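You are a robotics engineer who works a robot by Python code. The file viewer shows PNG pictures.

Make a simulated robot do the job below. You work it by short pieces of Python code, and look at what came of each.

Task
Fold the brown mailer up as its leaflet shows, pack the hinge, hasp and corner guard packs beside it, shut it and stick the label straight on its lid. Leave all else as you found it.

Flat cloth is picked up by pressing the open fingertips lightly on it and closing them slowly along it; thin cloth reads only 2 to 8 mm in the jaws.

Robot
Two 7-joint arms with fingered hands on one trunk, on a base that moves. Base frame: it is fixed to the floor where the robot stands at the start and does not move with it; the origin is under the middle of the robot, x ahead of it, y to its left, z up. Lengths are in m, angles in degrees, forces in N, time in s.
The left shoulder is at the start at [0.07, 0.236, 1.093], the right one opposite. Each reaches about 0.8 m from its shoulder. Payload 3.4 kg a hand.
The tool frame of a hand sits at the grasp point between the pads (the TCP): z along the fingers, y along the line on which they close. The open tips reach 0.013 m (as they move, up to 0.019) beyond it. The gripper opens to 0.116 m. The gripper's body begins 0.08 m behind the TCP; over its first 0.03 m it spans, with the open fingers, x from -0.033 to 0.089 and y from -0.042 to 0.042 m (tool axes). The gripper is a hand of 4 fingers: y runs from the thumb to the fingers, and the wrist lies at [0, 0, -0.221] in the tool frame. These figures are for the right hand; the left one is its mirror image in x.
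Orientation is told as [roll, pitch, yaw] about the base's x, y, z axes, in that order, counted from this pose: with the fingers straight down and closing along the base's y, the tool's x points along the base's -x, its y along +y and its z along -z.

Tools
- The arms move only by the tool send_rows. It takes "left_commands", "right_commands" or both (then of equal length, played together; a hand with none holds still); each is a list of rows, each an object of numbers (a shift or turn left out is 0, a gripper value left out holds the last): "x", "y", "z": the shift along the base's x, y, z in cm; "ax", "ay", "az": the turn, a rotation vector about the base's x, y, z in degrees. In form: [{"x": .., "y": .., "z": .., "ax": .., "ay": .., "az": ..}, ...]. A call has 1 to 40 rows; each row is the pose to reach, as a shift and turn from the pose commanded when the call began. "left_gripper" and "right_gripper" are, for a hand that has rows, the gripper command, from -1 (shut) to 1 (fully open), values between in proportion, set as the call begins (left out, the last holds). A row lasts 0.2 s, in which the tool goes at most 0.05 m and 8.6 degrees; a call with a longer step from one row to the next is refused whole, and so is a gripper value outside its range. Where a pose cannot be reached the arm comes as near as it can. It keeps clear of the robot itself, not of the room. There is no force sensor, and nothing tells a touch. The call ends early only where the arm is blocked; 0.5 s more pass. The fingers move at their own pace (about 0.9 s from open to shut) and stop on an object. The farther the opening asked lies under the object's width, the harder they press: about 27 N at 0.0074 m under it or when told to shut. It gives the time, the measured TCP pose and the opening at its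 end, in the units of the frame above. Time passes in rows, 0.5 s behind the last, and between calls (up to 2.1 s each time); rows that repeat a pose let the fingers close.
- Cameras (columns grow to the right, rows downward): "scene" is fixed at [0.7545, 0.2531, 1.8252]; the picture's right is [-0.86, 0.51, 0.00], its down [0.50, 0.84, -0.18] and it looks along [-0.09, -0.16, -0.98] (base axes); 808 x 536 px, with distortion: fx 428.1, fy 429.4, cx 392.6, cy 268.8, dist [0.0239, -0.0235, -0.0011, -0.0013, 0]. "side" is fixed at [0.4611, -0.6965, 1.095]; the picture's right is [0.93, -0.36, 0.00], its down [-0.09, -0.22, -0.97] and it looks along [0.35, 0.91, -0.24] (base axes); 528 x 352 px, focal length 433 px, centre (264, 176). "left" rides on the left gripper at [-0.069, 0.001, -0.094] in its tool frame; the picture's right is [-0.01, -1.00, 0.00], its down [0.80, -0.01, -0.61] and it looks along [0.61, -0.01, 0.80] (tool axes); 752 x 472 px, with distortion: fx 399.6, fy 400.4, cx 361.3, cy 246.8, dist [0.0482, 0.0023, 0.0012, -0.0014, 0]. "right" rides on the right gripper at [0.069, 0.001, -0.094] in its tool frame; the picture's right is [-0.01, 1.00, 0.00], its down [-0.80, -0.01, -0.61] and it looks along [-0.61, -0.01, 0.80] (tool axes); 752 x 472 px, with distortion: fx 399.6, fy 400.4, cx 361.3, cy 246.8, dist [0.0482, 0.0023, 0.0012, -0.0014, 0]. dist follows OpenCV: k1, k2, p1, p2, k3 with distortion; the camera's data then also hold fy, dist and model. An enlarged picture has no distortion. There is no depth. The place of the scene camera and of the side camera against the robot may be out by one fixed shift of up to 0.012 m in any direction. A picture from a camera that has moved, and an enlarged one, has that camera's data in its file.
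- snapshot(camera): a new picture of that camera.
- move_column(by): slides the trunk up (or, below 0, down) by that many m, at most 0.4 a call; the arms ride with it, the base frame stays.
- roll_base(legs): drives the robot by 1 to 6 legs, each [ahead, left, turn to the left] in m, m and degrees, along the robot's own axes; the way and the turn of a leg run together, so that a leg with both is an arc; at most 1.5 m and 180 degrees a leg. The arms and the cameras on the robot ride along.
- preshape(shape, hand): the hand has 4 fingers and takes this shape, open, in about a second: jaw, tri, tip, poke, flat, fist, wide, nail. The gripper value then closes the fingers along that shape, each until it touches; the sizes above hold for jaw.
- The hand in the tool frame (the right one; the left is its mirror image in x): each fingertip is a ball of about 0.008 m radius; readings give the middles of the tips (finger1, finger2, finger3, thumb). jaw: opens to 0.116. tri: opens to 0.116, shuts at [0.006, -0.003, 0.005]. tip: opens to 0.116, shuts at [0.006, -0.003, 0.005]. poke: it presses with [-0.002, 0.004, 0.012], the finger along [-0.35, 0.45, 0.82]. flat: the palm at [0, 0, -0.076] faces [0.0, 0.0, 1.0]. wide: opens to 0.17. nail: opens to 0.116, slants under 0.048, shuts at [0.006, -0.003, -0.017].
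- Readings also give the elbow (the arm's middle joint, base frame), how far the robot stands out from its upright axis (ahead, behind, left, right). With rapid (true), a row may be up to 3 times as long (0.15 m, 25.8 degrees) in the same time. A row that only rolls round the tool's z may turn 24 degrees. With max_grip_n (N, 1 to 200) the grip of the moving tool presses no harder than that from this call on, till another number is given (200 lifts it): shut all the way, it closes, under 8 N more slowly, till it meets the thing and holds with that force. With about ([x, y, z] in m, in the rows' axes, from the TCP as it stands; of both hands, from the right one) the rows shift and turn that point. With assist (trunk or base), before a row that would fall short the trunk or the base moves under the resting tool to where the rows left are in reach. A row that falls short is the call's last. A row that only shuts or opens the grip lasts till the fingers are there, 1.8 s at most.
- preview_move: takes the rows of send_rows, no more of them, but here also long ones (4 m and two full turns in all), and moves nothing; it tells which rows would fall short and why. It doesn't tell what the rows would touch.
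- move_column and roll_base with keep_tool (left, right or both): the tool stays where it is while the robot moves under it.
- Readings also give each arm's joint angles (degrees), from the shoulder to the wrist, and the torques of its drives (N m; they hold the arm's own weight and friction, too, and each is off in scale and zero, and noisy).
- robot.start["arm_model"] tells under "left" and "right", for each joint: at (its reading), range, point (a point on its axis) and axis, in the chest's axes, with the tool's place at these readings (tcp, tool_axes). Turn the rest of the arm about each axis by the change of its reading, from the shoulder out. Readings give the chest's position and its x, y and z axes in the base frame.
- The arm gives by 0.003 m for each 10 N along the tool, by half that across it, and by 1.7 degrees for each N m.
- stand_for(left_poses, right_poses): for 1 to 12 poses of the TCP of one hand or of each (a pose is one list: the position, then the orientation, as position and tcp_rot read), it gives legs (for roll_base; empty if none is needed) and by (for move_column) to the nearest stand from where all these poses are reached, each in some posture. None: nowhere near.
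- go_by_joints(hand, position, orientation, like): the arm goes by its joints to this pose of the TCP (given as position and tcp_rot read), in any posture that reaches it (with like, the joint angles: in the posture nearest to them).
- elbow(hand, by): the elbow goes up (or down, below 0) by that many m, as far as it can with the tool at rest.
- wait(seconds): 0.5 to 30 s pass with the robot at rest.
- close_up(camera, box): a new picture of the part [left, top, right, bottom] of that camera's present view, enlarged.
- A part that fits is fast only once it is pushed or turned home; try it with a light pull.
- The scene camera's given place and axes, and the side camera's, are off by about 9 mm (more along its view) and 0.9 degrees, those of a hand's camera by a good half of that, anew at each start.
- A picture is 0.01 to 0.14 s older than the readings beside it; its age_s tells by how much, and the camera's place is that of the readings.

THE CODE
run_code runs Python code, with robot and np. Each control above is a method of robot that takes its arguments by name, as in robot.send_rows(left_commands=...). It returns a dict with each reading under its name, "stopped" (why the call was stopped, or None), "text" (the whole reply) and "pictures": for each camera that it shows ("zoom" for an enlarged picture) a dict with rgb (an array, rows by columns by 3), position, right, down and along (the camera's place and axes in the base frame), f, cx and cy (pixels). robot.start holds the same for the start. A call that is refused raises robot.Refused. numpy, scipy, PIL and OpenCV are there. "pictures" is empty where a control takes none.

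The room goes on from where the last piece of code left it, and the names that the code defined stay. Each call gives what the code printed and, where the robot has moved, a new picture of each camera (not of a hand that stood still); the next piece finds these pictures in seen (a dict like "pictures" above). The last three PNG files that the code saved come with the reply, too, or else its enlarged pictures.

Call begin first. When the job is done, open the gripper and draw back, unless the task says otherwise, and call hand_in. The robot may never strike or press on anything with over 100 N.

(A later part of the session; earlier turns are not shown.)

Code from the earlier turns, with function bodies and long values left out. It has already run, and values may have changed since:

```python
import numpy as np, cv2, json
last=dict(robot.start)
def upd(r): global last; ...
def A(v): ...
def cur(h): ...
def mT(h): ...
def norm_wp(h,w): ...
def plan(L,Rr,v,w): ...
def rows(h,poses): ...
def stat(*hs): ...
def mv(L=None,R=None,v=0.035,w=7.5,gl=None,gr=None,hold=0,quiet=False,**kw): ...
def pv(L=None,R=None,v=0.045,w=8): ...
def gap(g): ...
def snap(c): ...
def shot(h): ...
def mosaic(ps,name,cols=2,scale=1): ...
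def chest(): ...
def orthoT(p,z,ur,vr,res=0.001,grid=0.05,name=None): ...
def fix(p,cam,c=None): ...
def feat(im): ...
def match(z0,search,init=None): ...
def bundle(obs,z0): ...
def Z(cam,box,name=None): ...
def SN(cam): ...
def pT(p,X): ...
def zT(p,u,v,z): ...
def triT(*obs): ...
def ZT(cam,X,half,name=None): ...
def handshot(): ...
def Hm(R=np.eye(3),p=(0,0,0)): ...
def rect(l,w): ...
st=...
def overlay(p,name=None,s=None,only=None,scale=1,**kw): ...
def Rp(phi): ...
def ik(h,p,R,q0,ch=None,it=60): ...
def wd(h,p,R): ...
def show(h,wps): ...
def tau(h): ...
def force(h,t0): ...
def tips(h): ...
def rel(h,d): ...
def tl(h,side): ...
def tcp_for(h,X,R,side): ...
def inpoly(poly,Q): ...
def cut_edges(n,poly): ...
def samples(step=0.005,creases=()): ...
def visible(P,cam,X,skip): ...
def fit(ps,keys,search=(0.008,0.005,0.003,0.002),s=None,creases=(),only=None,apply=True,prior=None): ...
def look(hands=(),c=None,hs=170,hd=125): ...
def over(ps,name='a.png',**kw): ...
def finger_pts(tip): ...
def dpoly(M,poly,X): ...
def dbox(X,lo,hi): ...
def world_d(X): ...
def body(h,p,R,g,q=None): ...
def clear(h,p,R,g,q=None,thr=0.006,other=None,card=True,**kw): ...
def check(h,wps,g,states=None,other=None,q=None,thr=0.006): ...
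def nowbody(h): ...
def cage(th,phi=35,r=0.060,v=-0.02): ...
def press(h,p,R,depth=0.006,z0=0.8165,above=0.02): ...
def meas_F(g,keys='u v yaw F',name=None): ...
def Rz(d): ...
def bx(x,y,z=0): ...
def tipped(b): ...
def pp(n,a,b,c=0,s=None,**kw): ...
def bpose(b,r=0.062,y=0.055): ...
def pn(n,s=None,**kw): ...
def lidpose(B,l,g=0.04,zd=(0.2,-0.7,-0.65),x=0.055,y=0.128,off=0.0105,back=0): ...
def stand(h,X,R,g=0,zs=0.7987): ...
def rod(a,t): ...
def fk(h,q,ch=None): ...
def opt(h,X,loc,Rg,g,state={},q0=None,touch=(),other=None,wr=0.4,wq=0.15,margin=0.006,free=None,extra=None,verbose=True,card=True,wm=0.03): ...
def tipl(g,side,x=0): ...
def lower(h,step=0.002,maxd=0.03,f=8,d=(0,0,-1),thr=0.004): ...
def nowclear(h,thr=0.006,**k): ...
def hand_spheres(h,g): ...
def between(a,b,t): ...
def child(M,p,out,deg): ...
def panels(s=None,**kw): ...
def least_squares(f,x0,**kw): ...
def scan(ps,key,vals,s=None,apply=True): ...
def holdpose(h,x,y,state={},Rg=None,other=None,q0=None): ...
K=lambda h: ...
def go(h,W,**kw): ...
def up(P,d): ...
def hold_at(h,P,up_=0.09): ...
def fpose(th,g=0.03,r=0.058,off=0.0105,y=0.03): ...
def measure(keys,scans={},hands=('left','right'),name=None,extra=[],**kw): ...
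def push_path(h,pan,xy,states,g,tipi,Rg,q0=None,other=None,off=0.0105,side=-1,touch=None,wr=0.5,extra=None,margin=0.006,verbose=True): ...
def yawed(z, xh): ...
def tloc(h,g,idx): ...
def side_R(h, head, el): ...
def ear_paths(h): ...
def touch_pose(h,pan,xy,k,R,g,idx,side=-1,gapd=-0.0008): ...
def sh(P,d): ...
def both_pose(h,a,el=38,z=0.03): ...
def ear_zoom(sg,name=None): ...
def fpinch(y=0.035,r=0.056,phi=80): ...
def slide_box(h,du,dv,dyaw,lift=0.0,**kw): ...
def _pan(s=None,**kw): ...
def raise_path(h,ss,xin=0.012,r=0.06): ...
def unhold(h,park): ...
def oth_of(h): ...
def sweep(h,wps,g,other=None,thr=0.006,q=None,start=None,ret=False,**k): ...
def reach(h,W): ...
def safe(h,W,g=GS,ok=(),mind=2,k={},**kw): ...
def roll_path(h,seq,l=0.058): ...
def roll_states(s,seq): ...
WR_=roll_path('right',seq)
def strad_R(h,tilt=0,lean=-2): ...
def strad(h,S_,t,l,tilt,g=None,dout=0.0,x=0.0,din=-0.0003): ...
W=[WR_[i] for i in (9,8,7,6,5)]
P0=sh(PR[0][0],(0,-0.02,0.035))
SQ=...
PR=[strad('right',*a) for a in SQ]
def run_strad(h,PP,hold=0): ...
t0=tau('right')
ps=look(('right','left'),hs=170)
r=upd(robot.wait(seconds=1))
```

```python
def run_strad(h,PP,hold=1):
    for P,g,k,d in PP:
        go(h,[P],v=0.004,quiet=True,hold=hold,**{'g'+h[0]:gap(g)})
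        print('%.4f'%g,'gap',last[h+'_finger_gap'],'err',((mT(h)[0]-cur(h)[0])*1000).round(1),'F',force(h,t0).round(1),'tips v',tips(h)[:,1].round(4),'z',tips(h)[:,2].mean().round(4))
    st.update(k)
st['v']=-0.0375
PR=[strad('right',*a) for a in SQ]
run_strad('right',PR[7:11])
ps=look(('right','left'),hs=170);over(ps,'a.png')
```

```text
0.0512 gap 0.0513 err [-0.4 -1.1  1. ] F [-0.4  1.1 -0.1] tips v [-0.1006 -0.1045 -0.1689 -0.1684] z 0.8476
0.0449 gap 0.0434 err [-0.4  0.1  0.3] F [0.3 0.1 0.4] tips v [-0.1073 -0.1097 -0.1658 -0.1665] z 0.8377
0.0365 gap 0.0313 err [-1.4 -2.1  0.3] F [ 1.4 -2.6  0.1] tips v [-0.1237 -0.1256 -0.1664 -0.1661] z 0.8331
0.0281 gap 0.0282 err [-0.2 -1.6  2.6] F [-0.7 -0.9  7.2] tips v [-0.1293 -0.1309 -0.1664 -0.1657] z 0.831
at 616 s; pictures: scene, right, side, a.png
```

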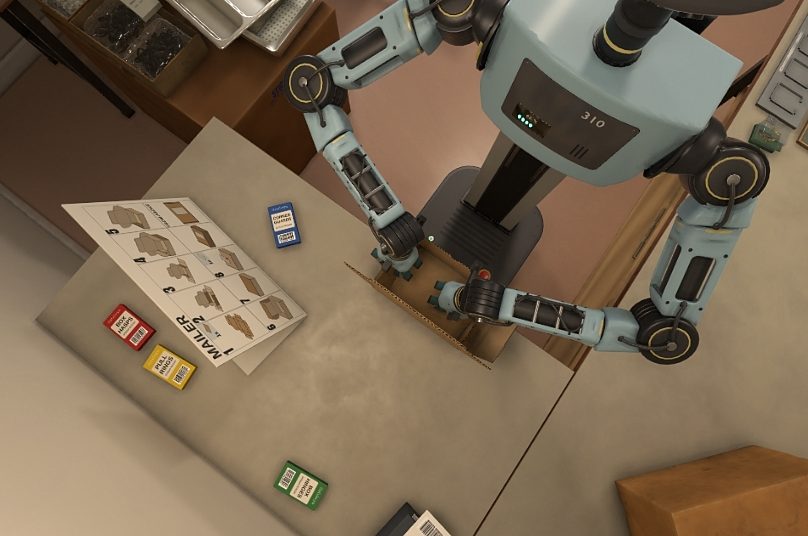

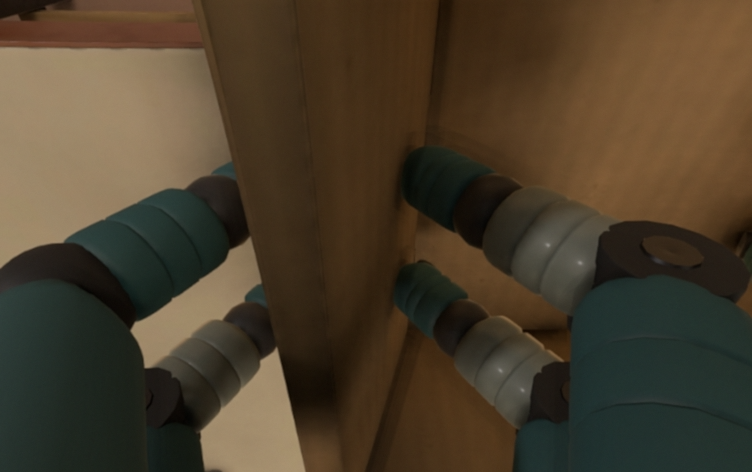

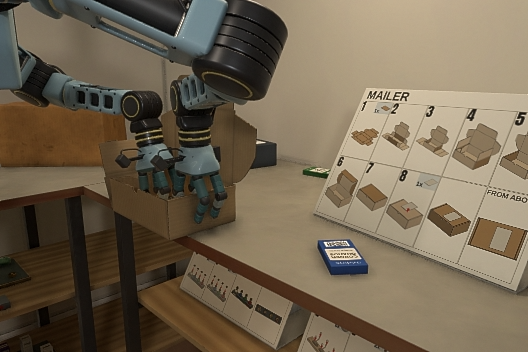

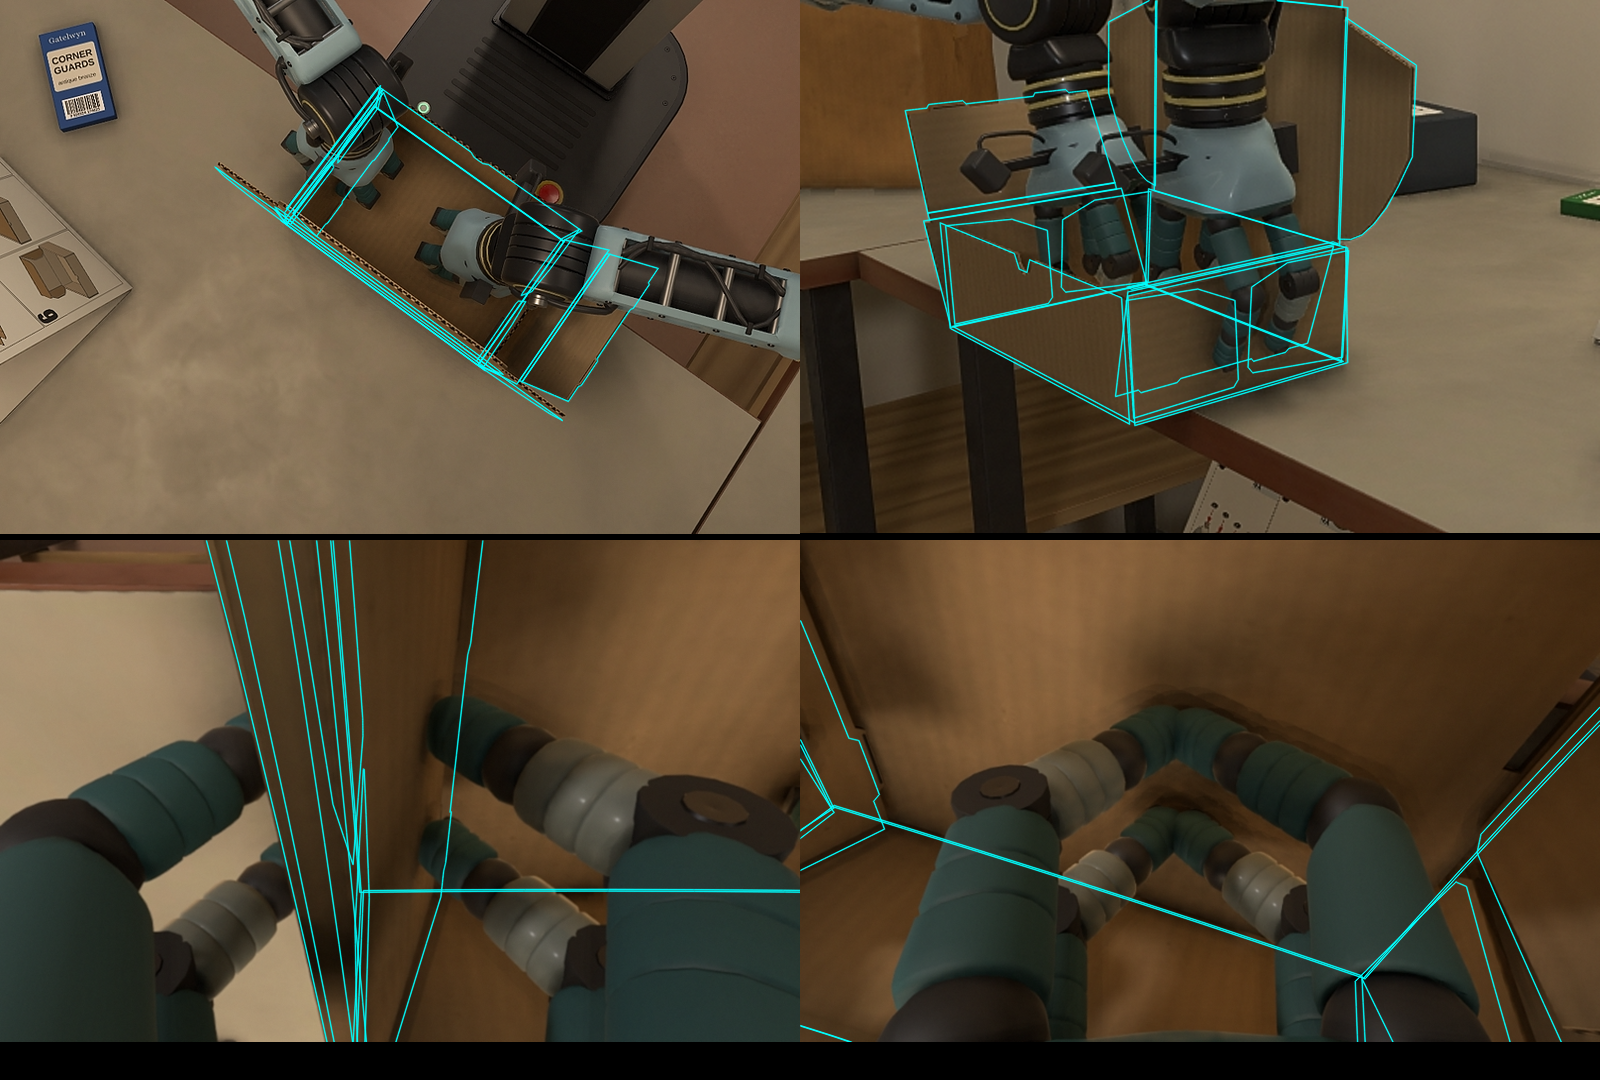

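```python
R=PR[-1][0][1];u0=PR[-1][0][0][0]
for g in (0.022,0.016,0.010):
    P=(A([u0,-0.1655+g/2+0.008,0.832]),R)
    run_strad('right',[(P,g,PR[-1][2],0)],hold=2)
ps=look(('right','left'),hs=170);over(ps,'a.png')
```

```text
0.0220 gap 0.0265 err [ 0.  -0.8  1. ] F [ 0.7 -0.6  2.5] tips v [-0.1311 -0.1316 -0.1665 -0.1656] z 0.83
0.0160 gap 0.026 err [-0.6  1.2  1. ] F [0.9 3.1 3.7] tips v [-0.1313 -0.1327 -0.1665 -0.1659] z 0.8299
0.0100 gap 0.0253 err [-2.   1.9  1.2] F [1.6 6.8 4.3] tips v [-0.1322 -0.1342 -0.1677 -0.1673] z 0.8301
at 618 s; pictures: scene, right, side, a.png
```

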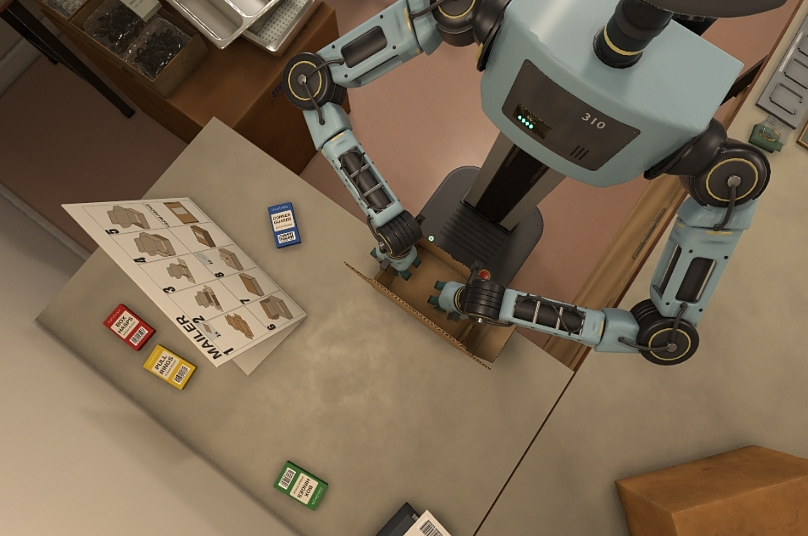

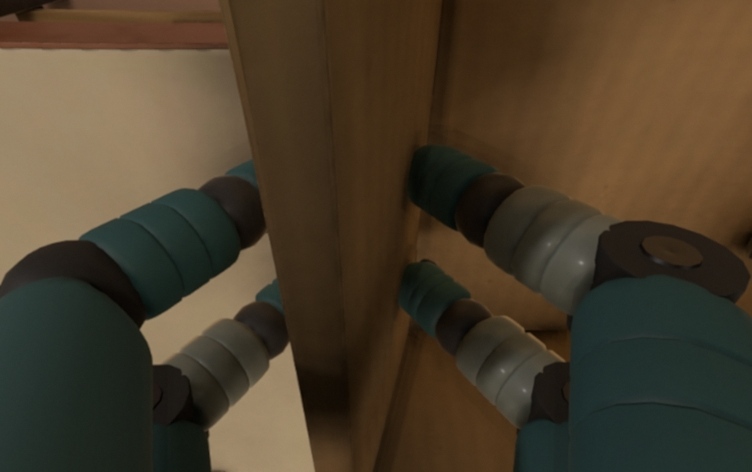

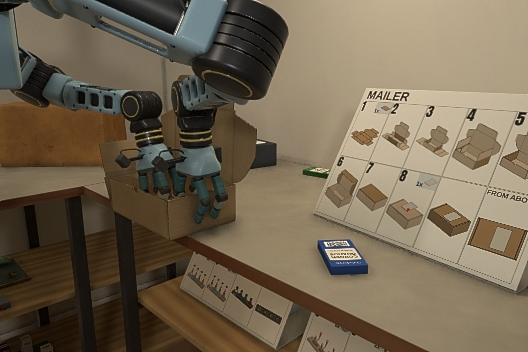

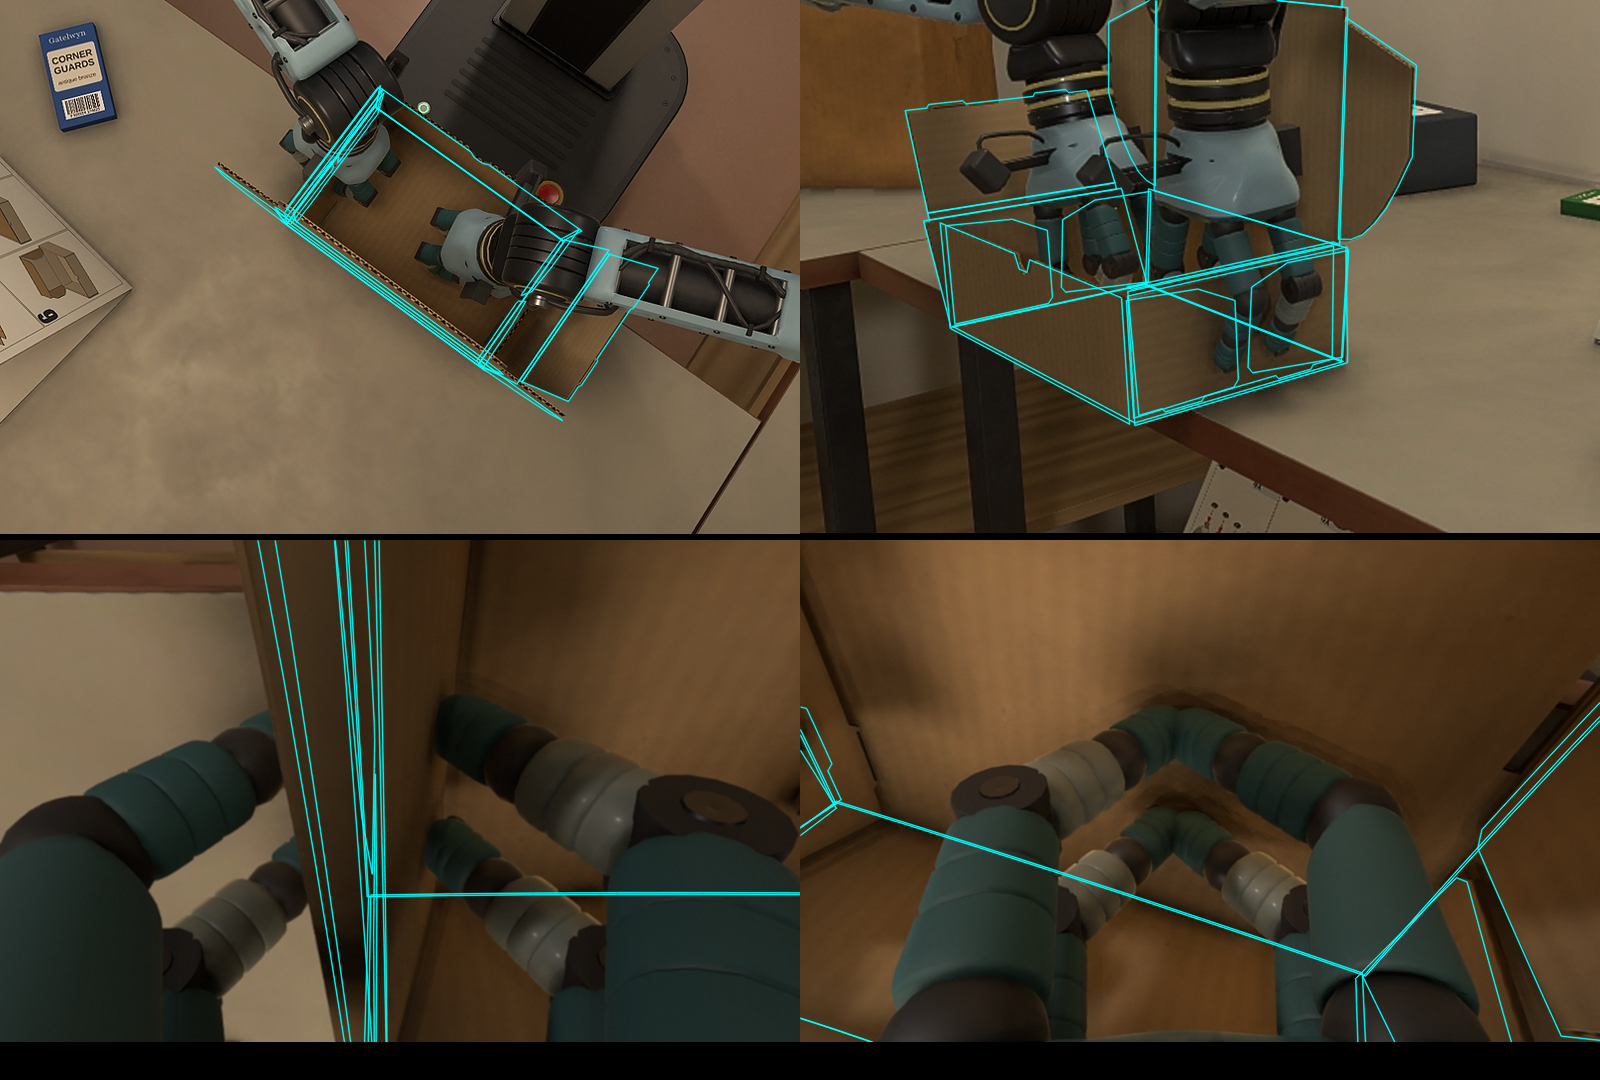

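```python
a=Z('left',[0,100,180,330]);b=Z('right',[200,0,560,240]);c=Z('right',[220,240,560,472])
d=ZT('side',pp('SR',0.06,-0.07),30)
e=ZT('scene',pp('SR',0.06,0.07),45)
from PIL import Image
def tile(ims,name,h=520,cols=3):
    ims=[Image.fromarray(np.asarray(i['rgb'] if isinstance(i,dict) else i).astype(np.uint8)) for i in ims]
    ims=[i.resize((int(i.width*h/i.height),h),Image.LANCZOS) for i in ims]
    rows_=[ims[i:i+cols] for i in range(0,len(ims),cols)]
    Wd=max(sum(i.width+4 for i in r) for r in rows_);out=Image.new('RGB',(Wd,(h+4)*len(rows_)))
    for j,r in enumerate(rows_):
        x=0
        for i in r: out.paste(i,(x,j*(h+4)));x+=i.width+4
    out.save(name)
def br(p,g=1.8): return np.clip(np.asarray(p['rgb']).astype(float)*g,0,255)
tile([br(a),br(b),br(c),br(d),br(e)],'a.png')
```

```text
at 618 s; pictures: none, as the robot has not moved
```

View /workdir/runs/start0/a.png

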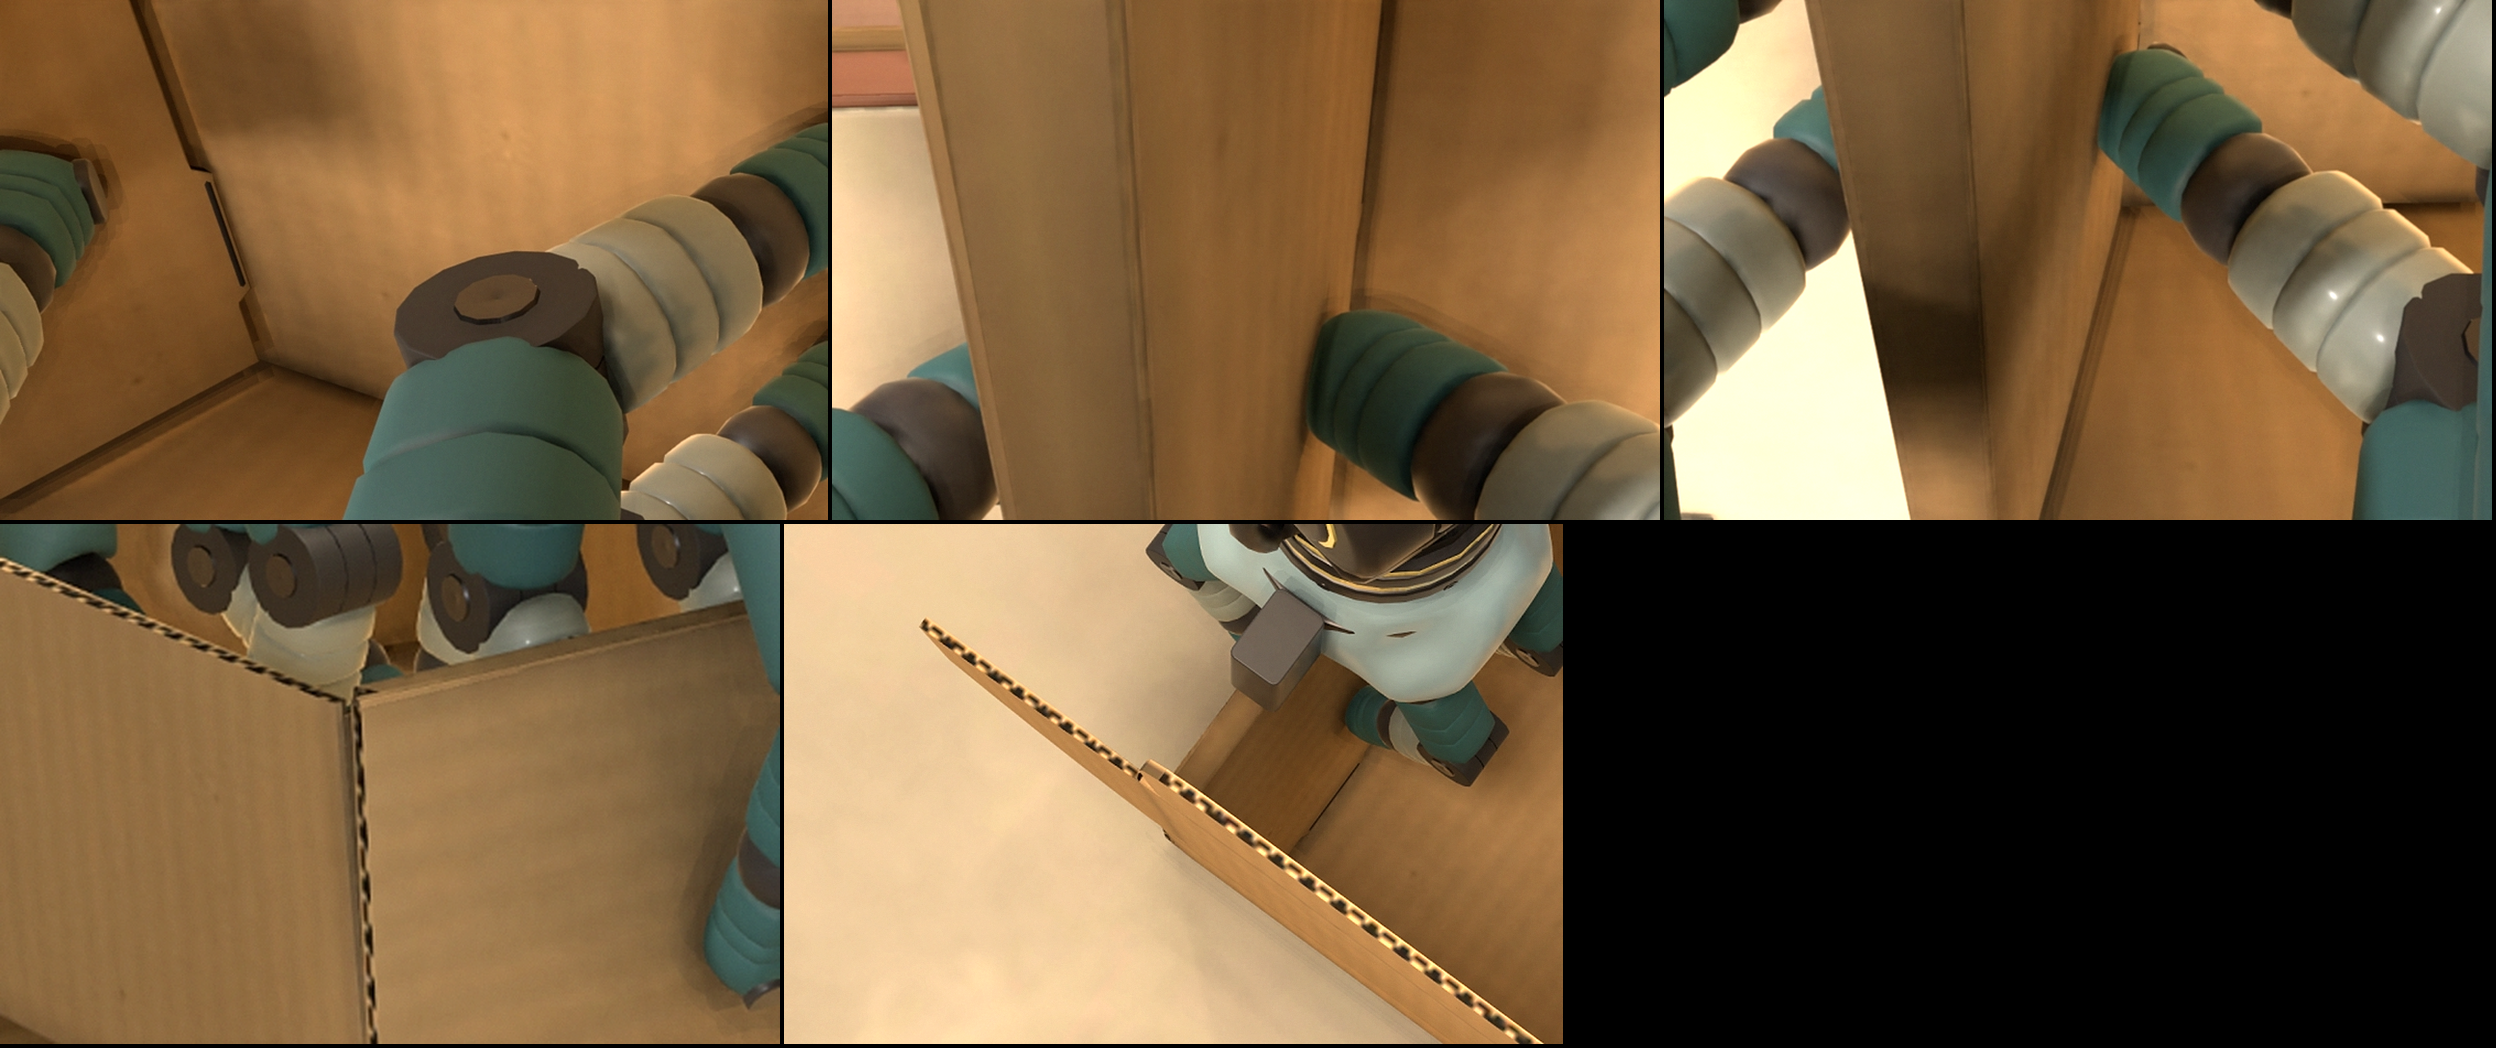

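```python
H_,W_=a['rgb'].shape[:2];s_=H_/520
def loc(X): return (Rz(-st['yaw'])@(A(X)-A([st['u'],st['v'],st['z']]))).round(4)
for px in ((213,178),(250,280),(262,364)):
    print(loc(zT(a,px[0]*s_,px[1]*s_,0.7985)))
a2=Z('left',[600,90,752,300]);a3=Z('left',[0,190,110,290])
tile([br(a2),br(a3)],'b.png',h=500,cols=2)
print(a2['rgb'].shape)
```

```text
[ 0.0301 -0.0909  0.001 ]
[ 0.0528 -0.0905  0.001 ]
[ 0.0767 -0.095   0.001 ]
(472, 752, 3)
at 618 s; pictures: b.png
```

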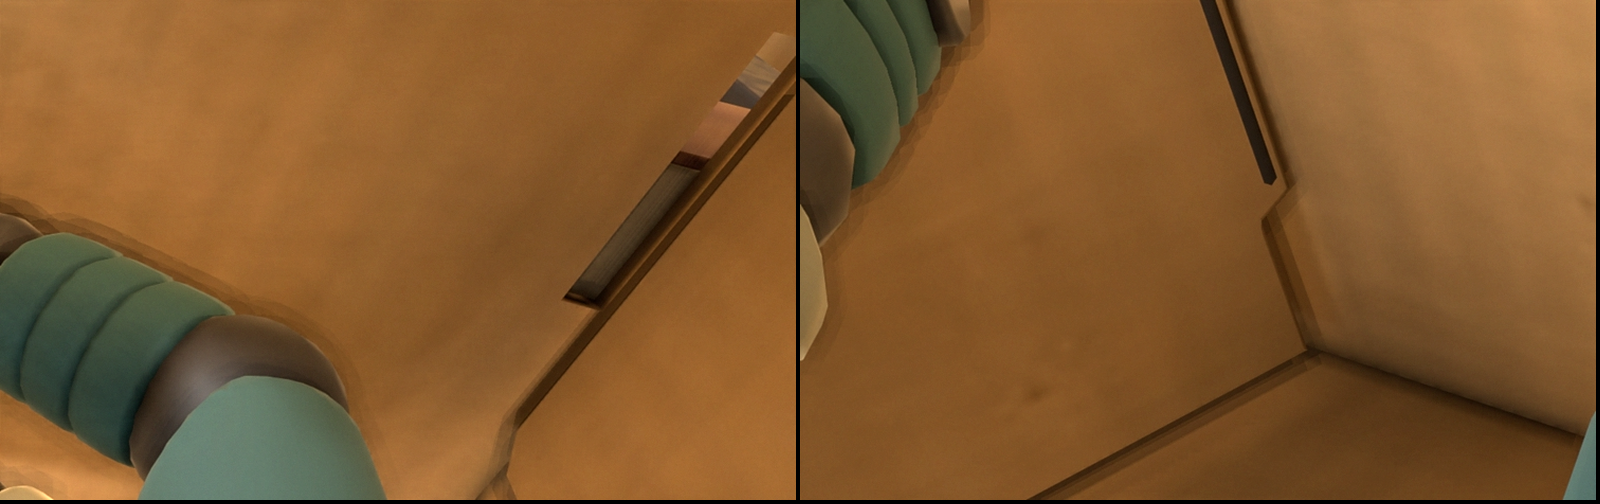

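```python
k=PR[-1][2]
def sp(g,z,tilt,vo=-0.1660,h='right'):
    R=strad_R(h,tilt);sg=1 if h=='right' else -1
    X=A([u0,vo,z]);return (X-R@tloc(h,g,[2,3]),R)
run_strad('right',[(sp(0.036,0.826,-4),0.036,k,0),(sp(0.036,0.8165,-4),0.036,k,0)],hold=1)
for g,t in ((0.028,-4),(0.022,-1),(0.016,2)):
    go('right',[sp(g,0.8165,t)],v=0.003,w=1,quiet=True,hold=2,gr=gap(g),max_grip_n=22)
    print('%.4f'%g,'gap',last['right_finger_gap'],'err',((mT('right')[0]-cur('right')[0])*1000).round(1),'F',force('right',t0).round(1),'tips v',tips('right')[:,1].round(4),'z',tips('right')[:,2].round(4))
a=Z('left',[0,100,180,330]);b=SN('right')
tile([br(a),br(b)],'b.png',h=500,cols=2)
```

```text
0.0360 gap 0.0367 err [-0.8 -3.2 -0.4] F [ 0.2 -1.9 -3.8] tips v [-0.1199 -0.121  -0.1669 -0.1664] z 0.8255
0.0360 gap 0.0327 err [-0.  -2.5  0.6] F [ 1.1 -5.1 -0.2] tips v [-0.1208 -0.1205 -0.1648 -0.1642] z 0.8165
0.0280 gap 0.0285 err [-1.  -2.2  0.1] F [ 0.5 -0.9 -2.6] tips v [-0.1271 -0.1282 -0.1679 -0.1678] z [0.8134 0.8161 0.818  0.817 ]
0.0220 gap 0.0225 err [-0.5 -1.7 -0.1] F [ 0.6 -0.5 -3.9] tips v [-0.1313 -0.1332 -0.1678 -0.1667] z [0.8167 0.8178 0.8177 0.8171]
0.0160 gap 0.0169 err [-0.1 -1.6 -1.7] F [ 0.9 -1.2 -7.9] tips v [-0.1426 -0.1438 -0.1648 -0.1658] z [0.8176 0.8194 0.8175 0.8152]
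at 626 s; pictures: scene, right, side, b.png
```

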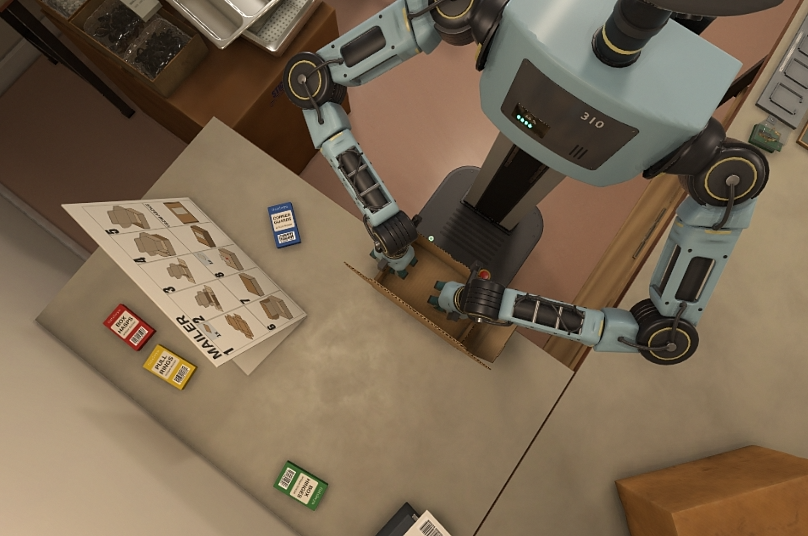

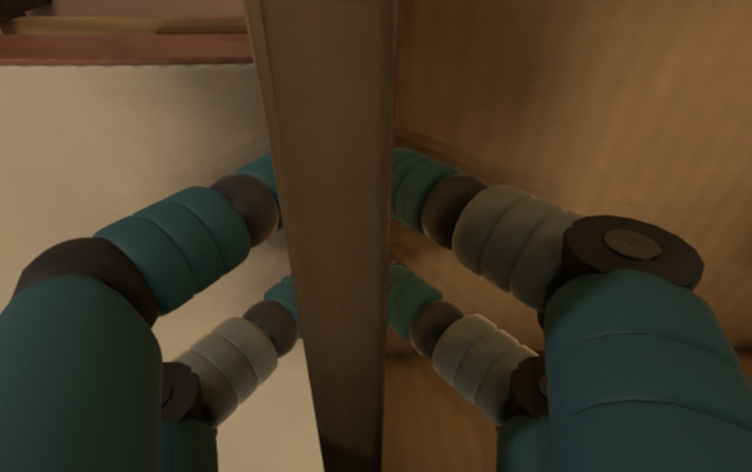

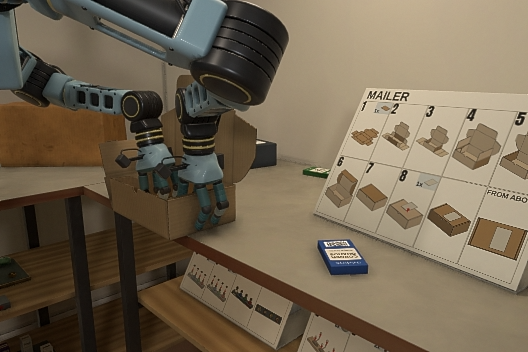

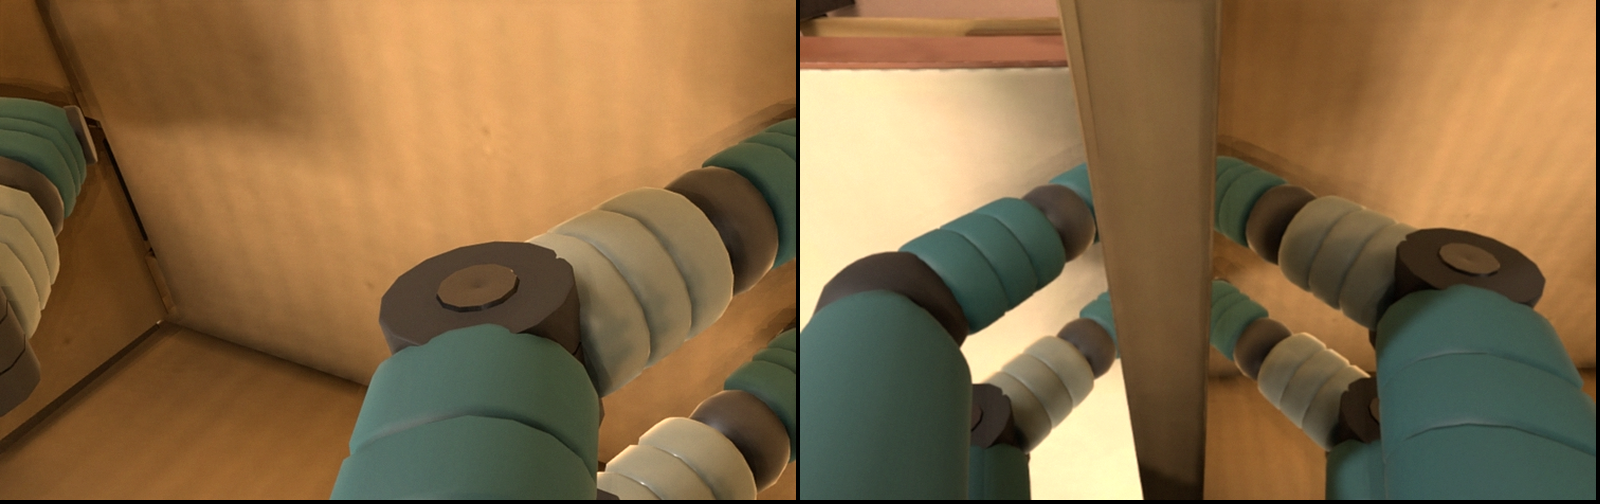

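```python
go('right',[sp(0.012,0.8145,0,vo=-0.1655)],v=0.003,w=1,quiet=True,hold=4,gr=gap(0.008),max_grip_n=18)
print('gap',last['right_finger_gap'],'err',((mT('right')[0]-cur('right')[0])*1000).round(1),'F',force('right',t0).round(1),'tips v',tips('right')[:,1].round(4),'z',tips('right')[:,2].round(4))
a=Z('left',[0,100,120,280])
upd(robot.wait(seconds=3))
mv(R=rel('right',(0,0,0.002)),gr=gap(0.03),hold=4,quiet=True)
b=Z('left',[0,100,120,280])
upd(robot.wait(seconds=2))
c=Z('left',[0,100,120,280]);d=SN('right')
tile([br(a),br(b),br(c),br(d)],'b.png',h=500,cols=2)
```

```text
gap 0.0147 err [-0.2 -1.1  1.6] F [-0.3 -0.8  1.5] tips v [-0.1455 -0.1451 -0.1654 -0.1652] z [0.819  0.8201 0.819  0.8171]
at 633 s; pictures: scene, right, side, b.png
```

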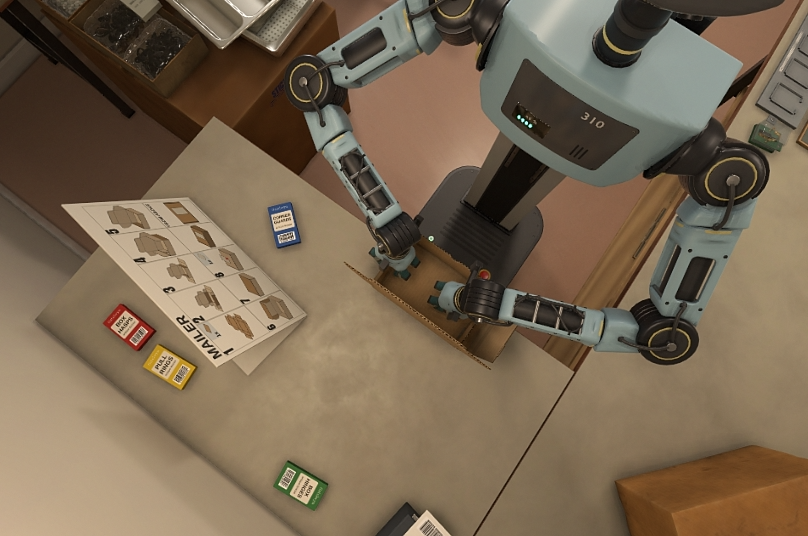

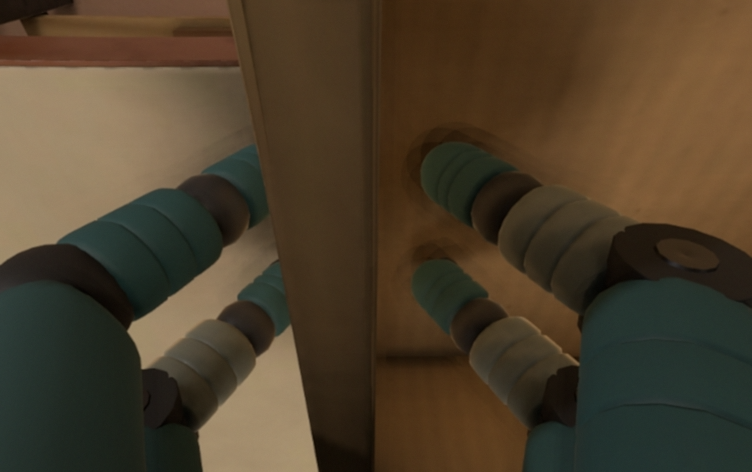

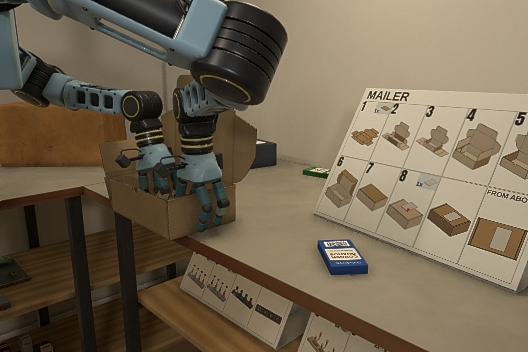

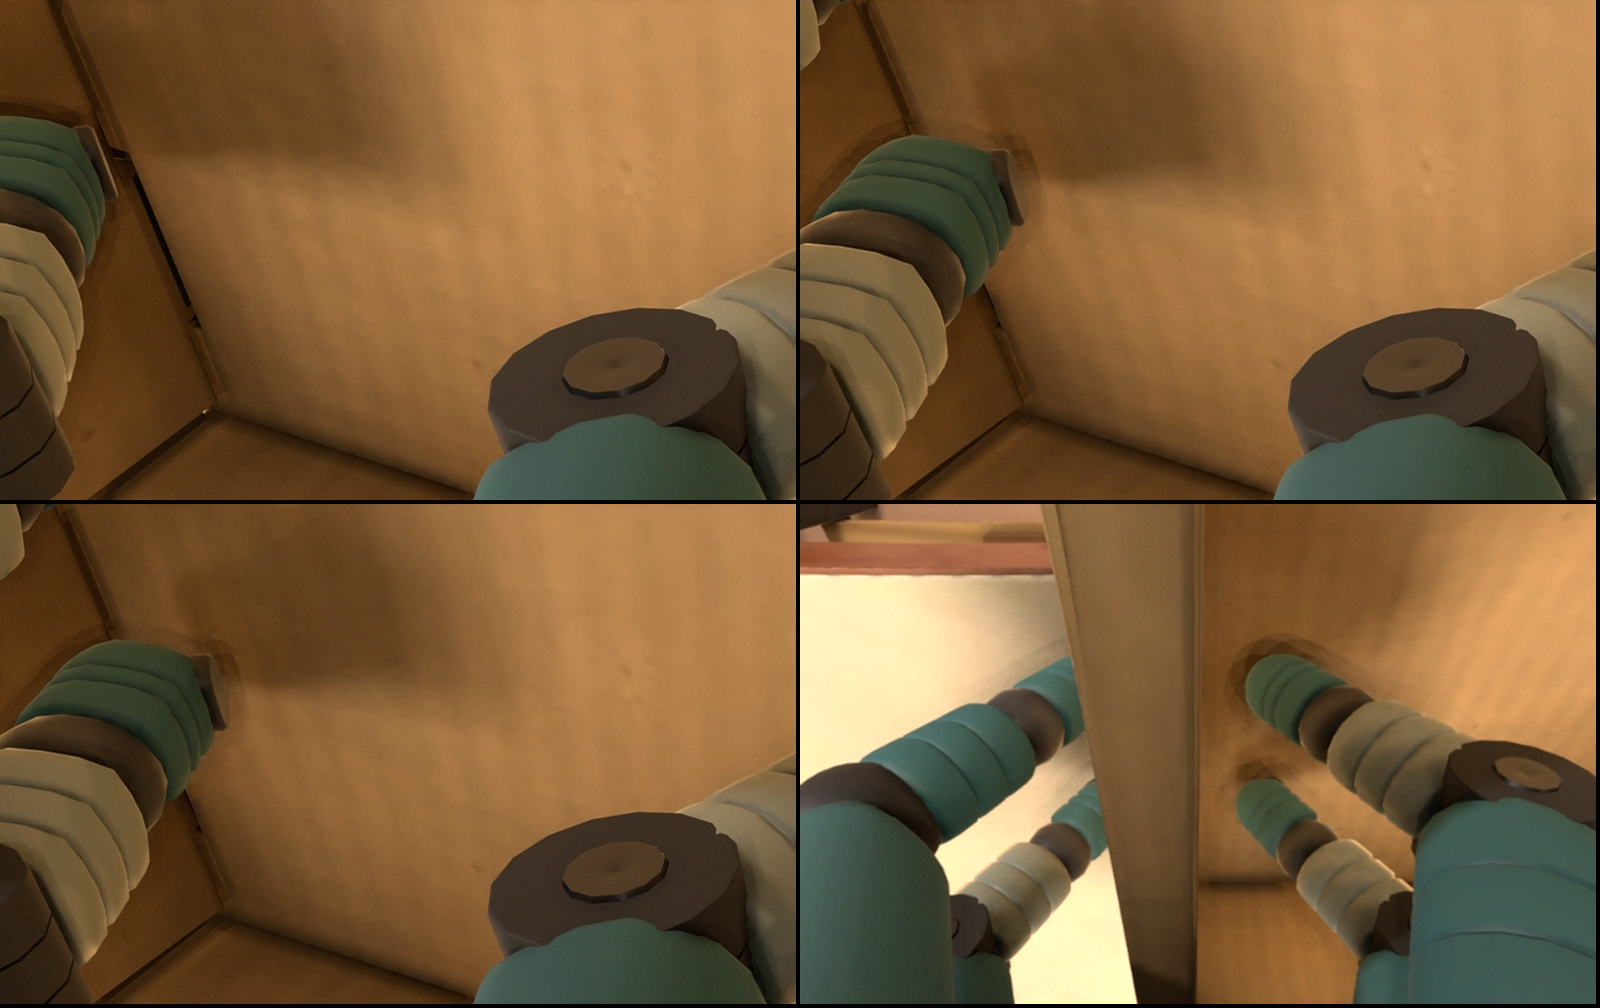

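```python
mv(gr=gap(0.04),hold=1,quiet=True)
go('right',[rel('right',(0,0,0.09)),rel('right',(-0.01,-0.03,0.13))],v=0.02,quiet=True)
st.update(SR=88,RR=90,IR=90)
ps=look(('right','left'),hs=200)
scan(ps,'SR',np.arange(80,95,0.5));fit(ps,['SR','u','v','yaw','F','B','lid'],search=(0.004,0.003,0.002));over(ps,'a.png')
a=Z('left',[0,100,120,280]);b=ZT('scene',pp('SR',0.04,0),50)
tile([br(a),br(b)],'b.png',h=500,cols=2)
```

```text
scan SR 90.5 score 23.5 next 86.0 12.9
fit {'SR': 89.8, 'u': 0.6204, 'v': -0.0376, 'yaw': -0.5, 'F': 88.0, 'B': 84.7, 'lid': 2.8} med mm 0.45 {'floor': 22, 'F': 58, 'FR': 5, 'FL': 24, 'BL': 29, 'BR': 9, 'SL': 18, 'IL': 42, 'SR': 42, 'IR': 19, 'WL': 11, 'WR': 49, 'T': 1}
at 636 s; pictures: scene, right, side, a.png, b.png
```

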